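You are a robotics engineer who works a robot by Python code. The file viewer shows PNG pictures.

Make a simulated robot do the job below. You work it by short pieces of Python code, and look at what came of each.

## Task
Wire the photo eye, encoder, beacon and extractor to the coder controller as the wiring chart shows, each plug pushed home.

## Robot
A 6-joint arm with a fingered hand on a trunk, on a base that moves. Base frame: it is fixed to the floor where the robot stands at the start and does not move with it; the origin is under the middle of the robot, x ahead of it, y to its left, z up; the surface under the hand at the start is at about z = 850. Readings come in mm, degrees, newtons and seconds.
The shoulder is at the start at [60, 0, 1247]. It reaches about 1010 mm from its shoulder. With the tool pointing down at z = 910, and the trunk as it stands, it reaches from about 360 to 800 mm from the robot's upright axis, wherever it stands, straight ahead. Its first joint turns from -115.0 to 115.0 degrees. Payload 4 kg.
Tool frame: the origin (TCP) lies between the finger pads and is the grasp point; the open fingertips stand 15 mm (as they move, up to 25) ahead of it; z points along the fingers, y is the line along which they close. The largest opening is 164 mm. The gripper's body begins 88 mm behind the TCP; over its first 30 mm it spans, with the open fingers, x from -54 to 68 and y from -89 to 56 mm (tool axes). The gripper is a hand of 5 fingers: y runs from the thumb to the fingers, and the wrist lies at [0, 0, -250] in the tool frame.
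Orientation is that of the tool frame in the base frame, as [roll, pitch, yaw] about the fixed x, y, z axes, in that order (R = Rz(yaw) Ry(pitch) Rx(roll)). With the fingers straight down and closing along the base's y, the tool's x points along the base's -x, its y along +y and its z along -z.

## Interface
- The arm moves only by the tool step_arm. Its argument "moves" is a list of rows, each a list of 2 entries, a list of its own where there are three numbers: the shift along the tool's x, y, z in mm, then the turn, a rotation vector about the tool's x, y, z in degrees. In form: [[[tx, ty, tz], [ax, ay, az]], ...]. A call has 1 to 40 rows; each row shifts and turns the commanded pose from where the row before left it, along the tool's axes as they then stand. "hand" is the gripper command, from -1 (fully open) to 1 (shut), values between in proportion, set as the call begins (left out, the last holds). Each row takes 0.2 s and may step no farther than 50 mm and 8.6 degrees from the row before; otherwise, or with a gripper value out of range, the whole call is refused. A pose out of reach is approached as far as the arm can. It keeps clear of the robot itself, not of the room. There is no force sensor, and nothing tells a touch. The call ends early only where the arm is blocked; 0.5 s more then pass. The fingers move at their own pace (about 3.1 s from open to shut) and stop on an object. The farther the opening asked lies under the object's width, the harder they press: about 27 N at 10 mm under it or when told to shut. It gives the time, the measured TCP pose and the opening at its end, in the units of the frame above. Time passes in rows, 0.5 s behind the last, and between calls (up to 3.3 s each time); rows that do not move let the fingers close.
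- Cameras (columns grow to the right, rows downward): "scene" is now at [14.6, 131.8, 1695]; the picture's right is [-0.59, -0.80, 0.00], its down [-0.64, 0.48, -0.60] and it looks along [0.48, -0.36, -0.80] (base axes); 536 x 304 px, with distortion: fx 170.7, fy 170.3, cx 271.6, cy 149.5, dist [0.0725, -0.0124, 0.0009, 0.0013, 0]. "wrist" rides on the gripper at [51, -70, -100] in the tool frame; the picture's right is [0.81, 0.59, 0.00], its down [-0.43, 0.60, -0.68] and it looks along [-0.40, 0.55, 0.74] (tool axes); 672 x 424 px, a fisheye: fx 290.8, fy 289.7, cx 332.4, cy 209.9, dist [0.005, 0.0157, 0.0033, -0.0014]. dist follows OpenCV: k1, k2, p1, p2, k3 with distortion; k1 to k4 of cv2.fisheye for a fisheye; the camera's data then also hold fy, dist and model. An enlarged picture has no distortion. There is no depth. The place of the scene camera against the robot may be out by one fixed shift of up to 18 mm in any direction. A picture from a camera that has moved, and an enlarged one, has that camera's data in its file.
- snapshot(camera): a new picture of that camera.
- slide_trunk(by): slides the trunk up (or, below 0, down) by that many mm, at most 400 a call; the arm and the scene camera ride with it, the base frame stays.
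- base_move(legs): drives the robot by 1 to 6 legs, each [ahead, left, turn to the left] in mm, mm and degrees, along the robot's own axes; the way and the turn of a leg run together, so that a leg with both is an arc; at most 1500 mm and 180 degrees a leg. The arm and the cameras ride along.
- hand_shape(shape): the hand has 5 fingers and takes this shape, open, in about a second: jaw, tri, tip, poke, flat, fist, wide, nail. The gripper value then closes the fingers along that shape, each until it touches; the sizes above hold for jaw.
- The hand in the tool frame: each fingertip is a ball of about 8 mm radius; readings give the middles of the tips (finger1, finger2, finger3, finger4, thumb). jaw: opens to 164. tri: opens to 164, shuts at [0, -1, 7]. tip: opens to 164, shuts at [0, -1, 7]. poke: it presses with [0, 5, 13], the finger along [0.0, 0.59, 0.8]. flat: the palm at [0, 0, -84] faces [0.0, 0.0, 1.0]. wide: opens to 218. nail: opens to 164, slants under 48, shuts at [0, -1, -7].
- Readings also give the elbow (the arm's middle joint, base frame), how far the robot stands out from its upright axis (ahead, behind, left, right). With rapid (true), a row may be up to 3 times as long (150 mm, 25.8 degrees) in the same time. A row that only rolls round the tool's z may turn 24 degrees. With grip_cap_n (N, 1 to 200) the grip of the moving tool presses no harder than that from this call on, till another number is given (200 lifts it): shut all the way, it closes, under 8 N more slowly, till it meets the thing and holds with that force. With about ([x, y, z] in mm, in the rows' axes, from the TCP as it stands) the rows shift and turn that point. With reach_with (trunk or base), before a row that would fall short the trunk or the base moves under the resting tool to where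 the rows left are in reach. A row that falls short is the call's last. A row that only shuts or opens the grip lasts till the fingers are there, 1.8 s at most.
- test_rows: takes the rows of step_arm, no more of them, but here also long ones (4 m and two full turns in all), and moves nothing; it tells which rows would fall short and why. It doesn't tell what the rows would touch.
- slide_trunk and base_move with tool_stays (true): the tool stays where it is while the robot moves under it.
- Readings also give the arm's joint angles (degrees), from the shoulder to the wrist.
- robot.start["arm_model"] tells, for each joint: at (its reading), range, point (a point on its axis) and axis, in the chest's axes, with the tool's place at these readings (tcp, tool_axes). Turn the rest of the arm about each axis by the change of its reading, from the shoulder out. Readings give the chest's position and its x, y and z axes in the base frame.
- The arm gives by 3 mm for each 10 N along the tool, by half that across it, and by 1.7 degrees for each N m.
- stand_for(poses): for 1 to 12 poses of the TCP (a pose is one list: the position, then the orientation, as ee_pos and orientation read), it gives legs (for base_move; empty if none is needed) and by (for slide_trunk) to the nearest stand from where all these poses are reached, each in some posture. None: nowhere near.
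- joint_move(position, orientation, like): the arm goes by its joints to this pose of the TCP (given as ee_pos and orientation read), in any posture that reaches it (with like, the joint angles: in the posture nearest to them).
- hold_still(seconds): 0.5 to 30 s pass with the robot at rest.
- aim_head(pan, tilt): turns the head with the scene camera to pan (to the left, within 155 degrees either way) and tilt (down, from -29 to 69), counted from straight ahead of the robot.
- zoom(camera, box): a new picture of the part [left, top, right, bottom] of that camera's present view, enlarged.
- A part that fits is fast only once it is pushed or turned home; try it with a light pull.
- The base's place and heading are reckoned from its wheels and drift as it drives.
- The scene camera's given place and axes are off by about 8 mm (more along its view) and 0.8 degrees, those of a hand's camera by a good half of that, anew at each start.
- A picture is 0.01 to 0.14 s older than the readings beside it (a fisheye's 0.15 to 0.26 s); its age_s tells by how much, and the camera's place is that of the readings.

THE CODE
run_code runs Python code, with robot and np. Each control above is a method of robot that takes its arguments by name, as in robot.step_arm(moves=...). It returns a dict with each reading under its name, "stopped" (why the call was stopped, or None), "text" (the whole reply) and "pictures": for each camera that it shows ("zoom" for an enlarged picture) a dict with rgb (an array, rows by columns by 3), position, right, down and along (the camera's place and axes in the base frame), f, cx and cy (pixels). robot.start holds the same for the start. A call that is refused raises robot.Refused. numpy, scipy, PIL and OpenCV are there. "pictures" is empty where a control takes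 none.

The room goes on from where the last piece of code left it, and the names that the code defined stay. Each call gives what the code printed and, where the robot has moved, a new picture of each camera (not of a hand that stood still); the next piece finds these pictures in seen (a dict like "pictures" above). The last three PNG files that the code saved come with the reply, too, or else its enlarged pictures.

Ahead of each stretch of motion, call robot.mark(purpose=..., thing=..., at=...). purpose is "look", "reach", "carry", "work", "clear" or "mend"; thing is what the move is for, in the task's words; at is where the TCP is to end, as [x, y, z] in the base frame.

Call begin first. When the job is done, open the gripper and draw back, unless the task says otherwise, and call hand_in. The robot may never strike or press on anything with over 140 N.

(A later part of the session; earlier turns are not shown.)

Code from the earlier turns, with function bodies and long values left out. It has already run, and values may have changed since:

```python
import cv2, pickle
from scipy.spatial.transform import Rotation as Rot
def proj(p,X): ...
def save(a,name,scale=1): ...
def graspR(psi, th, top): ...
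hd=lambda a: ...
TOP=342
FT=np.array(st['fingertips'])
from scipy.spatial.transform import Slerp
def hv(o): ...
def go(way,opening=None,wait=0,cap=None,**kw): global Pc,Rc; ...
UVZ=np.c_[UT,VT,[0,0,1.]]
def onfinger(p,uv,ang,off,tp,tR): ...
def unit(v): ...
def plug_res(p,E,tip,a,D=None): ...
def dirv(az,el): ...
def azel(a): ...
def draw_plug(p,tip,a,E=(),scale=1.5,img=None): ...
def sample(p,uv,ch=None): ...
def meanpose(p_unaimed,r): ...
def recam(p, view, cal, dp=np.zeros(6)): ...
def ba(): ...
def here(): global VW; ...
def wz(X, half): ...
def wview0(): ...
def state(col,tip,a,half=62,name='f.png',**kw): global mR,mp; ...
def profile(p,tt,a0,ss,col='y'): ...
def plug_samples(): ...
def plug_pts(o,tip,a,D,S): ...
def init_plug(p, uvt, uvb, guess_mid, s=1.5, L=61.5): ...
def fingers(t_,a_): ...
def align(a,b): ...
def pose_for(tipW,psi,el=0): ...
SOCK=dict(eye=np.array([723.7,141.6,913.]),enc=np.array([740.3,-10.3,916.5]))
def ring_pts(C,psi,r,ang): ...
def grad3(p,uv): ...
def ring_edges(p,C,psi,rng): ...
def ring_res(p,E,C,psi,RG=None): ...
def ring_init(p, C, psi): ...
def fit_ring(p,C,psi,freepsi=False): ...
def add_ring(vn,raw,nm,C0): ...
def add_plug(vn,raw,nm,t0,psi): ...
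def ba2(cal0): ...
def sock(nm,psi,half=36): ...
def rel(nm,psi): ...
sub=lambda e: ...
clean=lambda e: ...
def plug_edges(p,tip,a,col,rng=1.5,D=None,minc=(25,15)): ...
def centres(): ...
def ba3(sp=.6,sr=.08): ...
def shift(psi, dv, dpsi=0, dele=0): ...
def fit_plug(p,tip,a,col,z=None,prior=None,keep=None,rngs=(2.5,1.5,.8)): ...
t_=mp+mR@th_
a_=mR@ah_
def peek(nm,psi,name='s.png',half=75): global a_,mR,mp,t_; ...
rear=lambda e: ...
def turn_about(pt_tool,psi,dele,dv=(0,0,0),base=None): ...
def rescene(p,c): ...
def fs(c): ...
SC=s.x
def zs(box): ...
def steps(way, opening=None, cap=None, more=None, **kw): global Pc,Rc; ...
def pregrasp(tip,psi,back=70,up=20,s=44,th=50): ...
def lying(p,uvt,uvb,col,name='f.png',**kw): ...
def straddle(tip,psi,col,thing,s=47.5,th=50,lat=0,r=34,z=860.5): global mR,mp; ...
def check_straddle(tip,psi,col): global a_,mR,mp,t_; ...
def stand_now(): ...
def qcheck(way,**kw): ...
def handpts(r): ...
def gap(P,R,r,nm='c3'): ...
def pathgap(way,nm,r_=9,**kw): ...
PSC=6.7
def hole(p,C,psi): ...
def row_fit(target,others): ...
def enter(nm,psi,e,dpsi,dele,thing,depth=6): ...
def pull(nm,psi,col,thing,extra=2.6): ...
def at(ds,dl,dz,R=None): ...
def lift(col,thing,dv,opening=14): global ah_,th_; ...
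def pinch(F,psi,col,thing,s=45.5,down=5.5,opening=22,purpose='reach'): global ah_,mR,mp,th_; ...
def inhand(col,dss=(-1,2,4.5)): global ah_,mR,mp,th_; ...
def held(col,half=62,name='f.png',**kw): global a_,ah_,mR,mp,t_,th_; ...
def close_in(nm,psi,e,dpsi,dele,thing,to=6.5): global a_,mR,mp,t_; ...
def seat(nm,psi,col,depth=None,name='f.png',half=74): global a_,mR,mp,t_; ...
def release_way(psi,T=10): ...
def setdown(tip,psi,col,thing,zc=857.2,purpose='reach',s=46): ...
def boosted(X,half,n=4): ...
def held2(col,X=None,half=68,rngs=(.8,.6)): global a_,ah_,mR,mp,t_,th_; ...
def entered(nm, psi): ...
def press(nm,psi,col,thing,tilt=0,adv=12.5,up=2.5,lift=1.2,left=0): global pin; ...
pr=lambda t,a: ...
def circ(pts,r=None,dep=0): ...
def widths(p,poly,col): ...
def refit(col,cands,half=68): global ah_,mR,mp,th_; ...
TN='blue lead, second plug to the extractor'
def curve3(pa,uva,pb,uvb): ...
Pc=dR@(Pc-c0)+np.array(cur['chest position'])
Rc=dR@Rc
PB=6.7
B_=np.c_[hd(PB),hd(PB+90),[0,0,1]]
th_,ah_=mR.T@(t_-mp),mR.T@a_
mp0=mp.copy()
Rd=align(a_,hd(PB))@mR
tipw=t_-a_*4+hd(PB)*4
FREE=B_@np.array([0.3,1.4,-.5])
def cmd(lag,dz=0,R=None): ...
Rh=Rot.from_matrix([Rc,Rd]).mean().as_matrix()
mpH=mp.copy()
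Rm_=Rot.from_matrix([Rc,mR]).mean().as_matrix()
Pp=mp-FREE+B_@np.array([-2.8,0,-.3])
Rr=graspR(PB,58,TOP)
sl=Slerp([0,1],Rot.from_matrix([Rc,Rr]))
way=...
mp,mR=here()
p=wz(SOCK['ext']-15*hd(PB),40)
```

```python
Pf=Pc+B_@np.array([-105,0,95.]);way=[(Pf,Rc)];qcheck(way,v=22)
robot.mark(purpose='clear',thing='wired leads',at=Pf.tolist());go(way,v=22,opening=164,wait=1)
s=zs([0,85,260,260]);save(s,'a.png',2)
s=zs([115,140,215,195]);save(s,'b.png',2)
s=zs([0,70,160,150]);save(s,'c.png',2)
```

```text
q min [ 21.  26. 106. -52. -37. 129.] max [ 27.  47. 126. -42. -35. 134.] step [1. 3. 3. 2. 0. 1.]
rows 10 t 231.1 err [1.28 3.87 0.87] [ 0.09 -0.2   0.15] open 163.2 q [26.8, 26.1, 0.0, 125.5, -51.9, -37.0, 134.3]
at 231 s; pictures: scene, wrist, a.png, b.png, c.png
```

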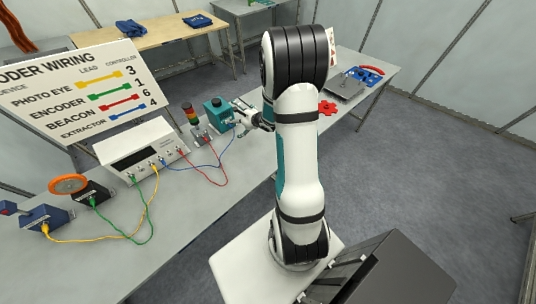

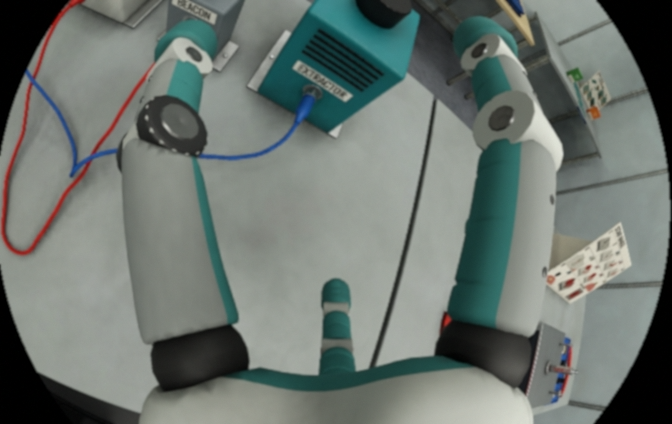

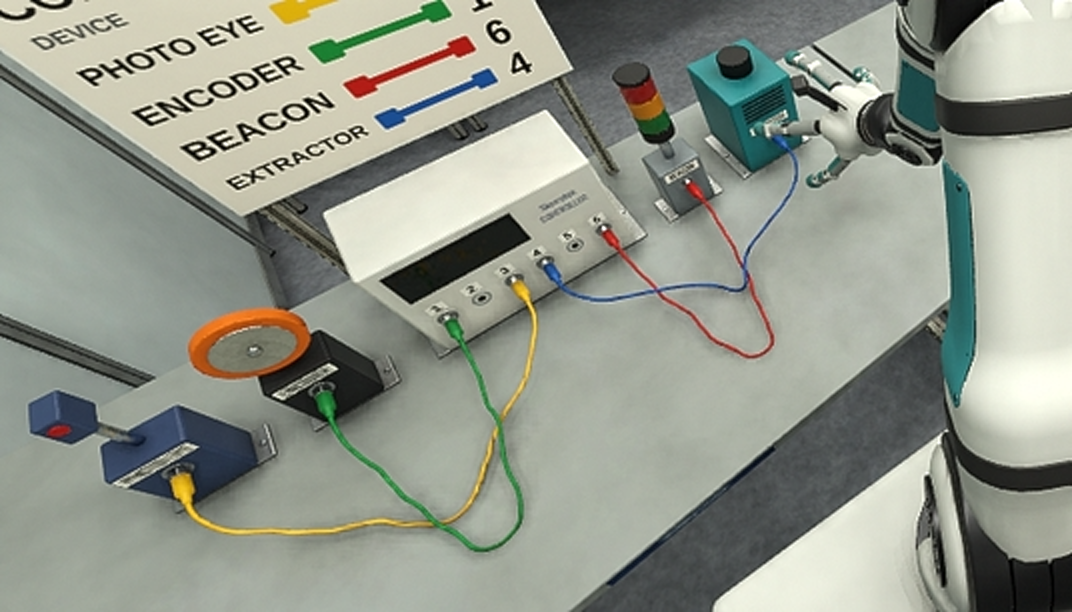

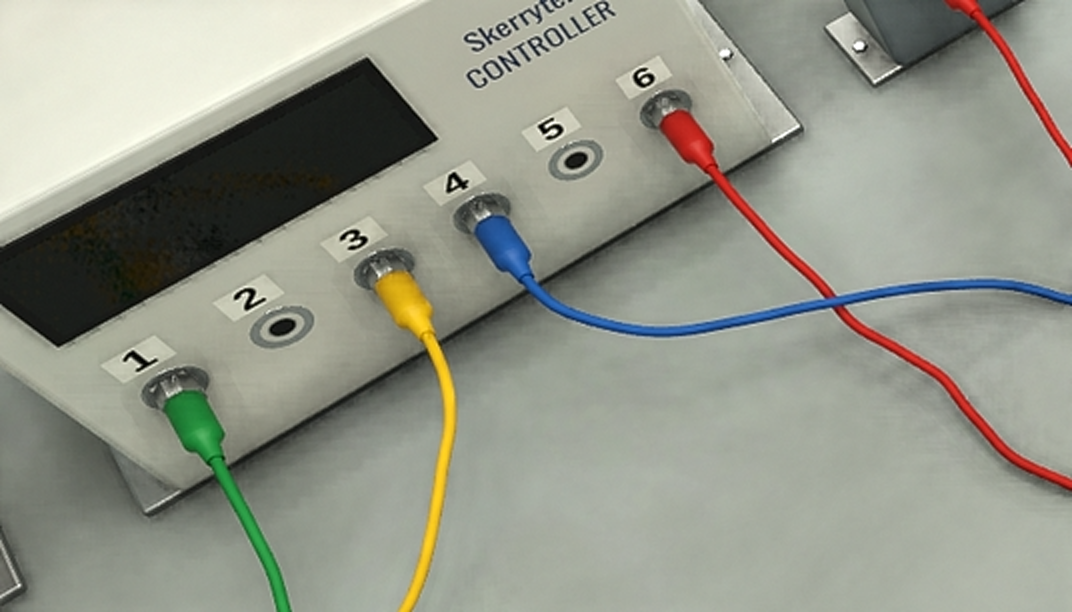

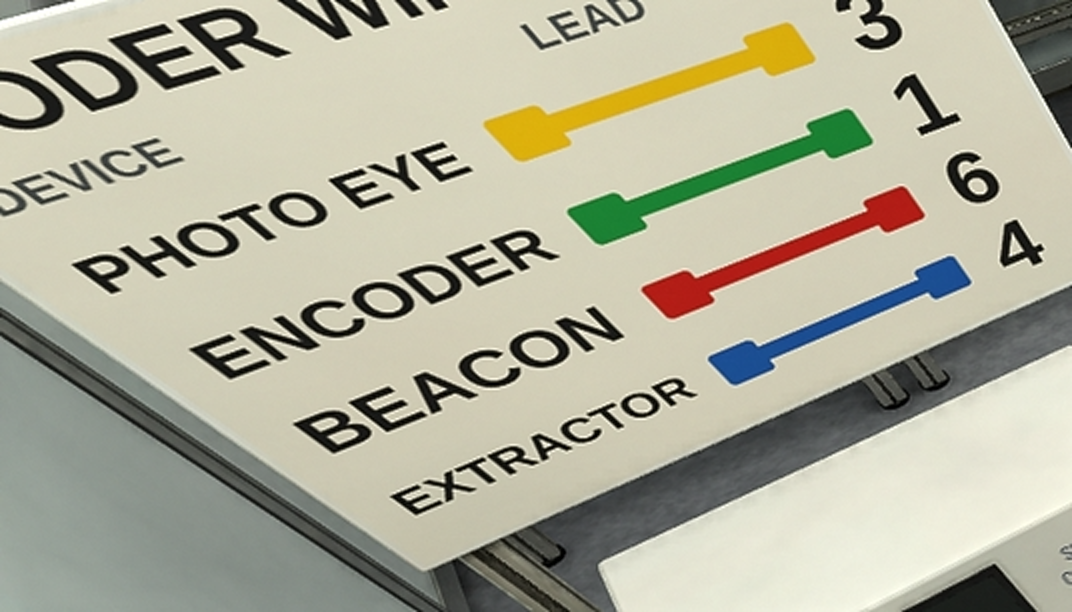

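```python
s=rescene(robot.snapshot(camera='scene')['pictures']['scene'],SC);tiles=[]
for nm in('eye','enc','c1','c3','c4','c6','bea'):
    X=SOCK[nm]-12*hd(PSC);u,v=proj(s,X)[0];q=zs([u-10,v-10,u+10,v+10]);u,v=proj(q,X)[0];sc=q['f']/np.linalg.norm(X-q['position']);hw=int(30*sc)
    im=cv2.getRectSubPix(q['rgb'],(2*hw,2*hw),(float(u),float(v)));tiles.append(cv2.resize(im,(340,340),interpolation=cv2.INTER_CUBIC))
mp,mR=here();q=wz(SOCK['ext']-12*hd(PB),18);tiles.append(cv2.resize(q['rgb'],(340,340),interpolation=cv2.INTER_AREA))
save(np.vstack([np.hstack(tiles[:4]),np.hstack(tiles[4:])]),'a.png');print(sc)
```

```text
2.415013497180796
at 231 s; pictures: a.png
```

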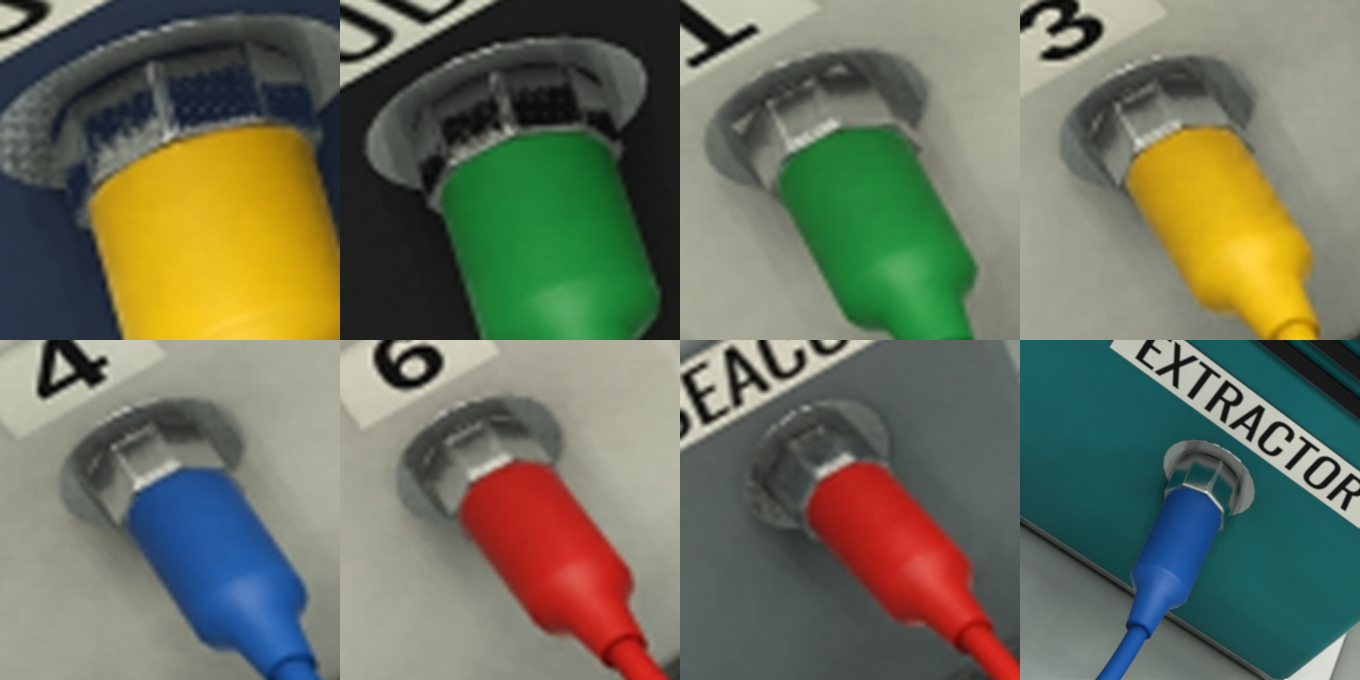

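Request:
hand_in()

```text
Handed in.
```

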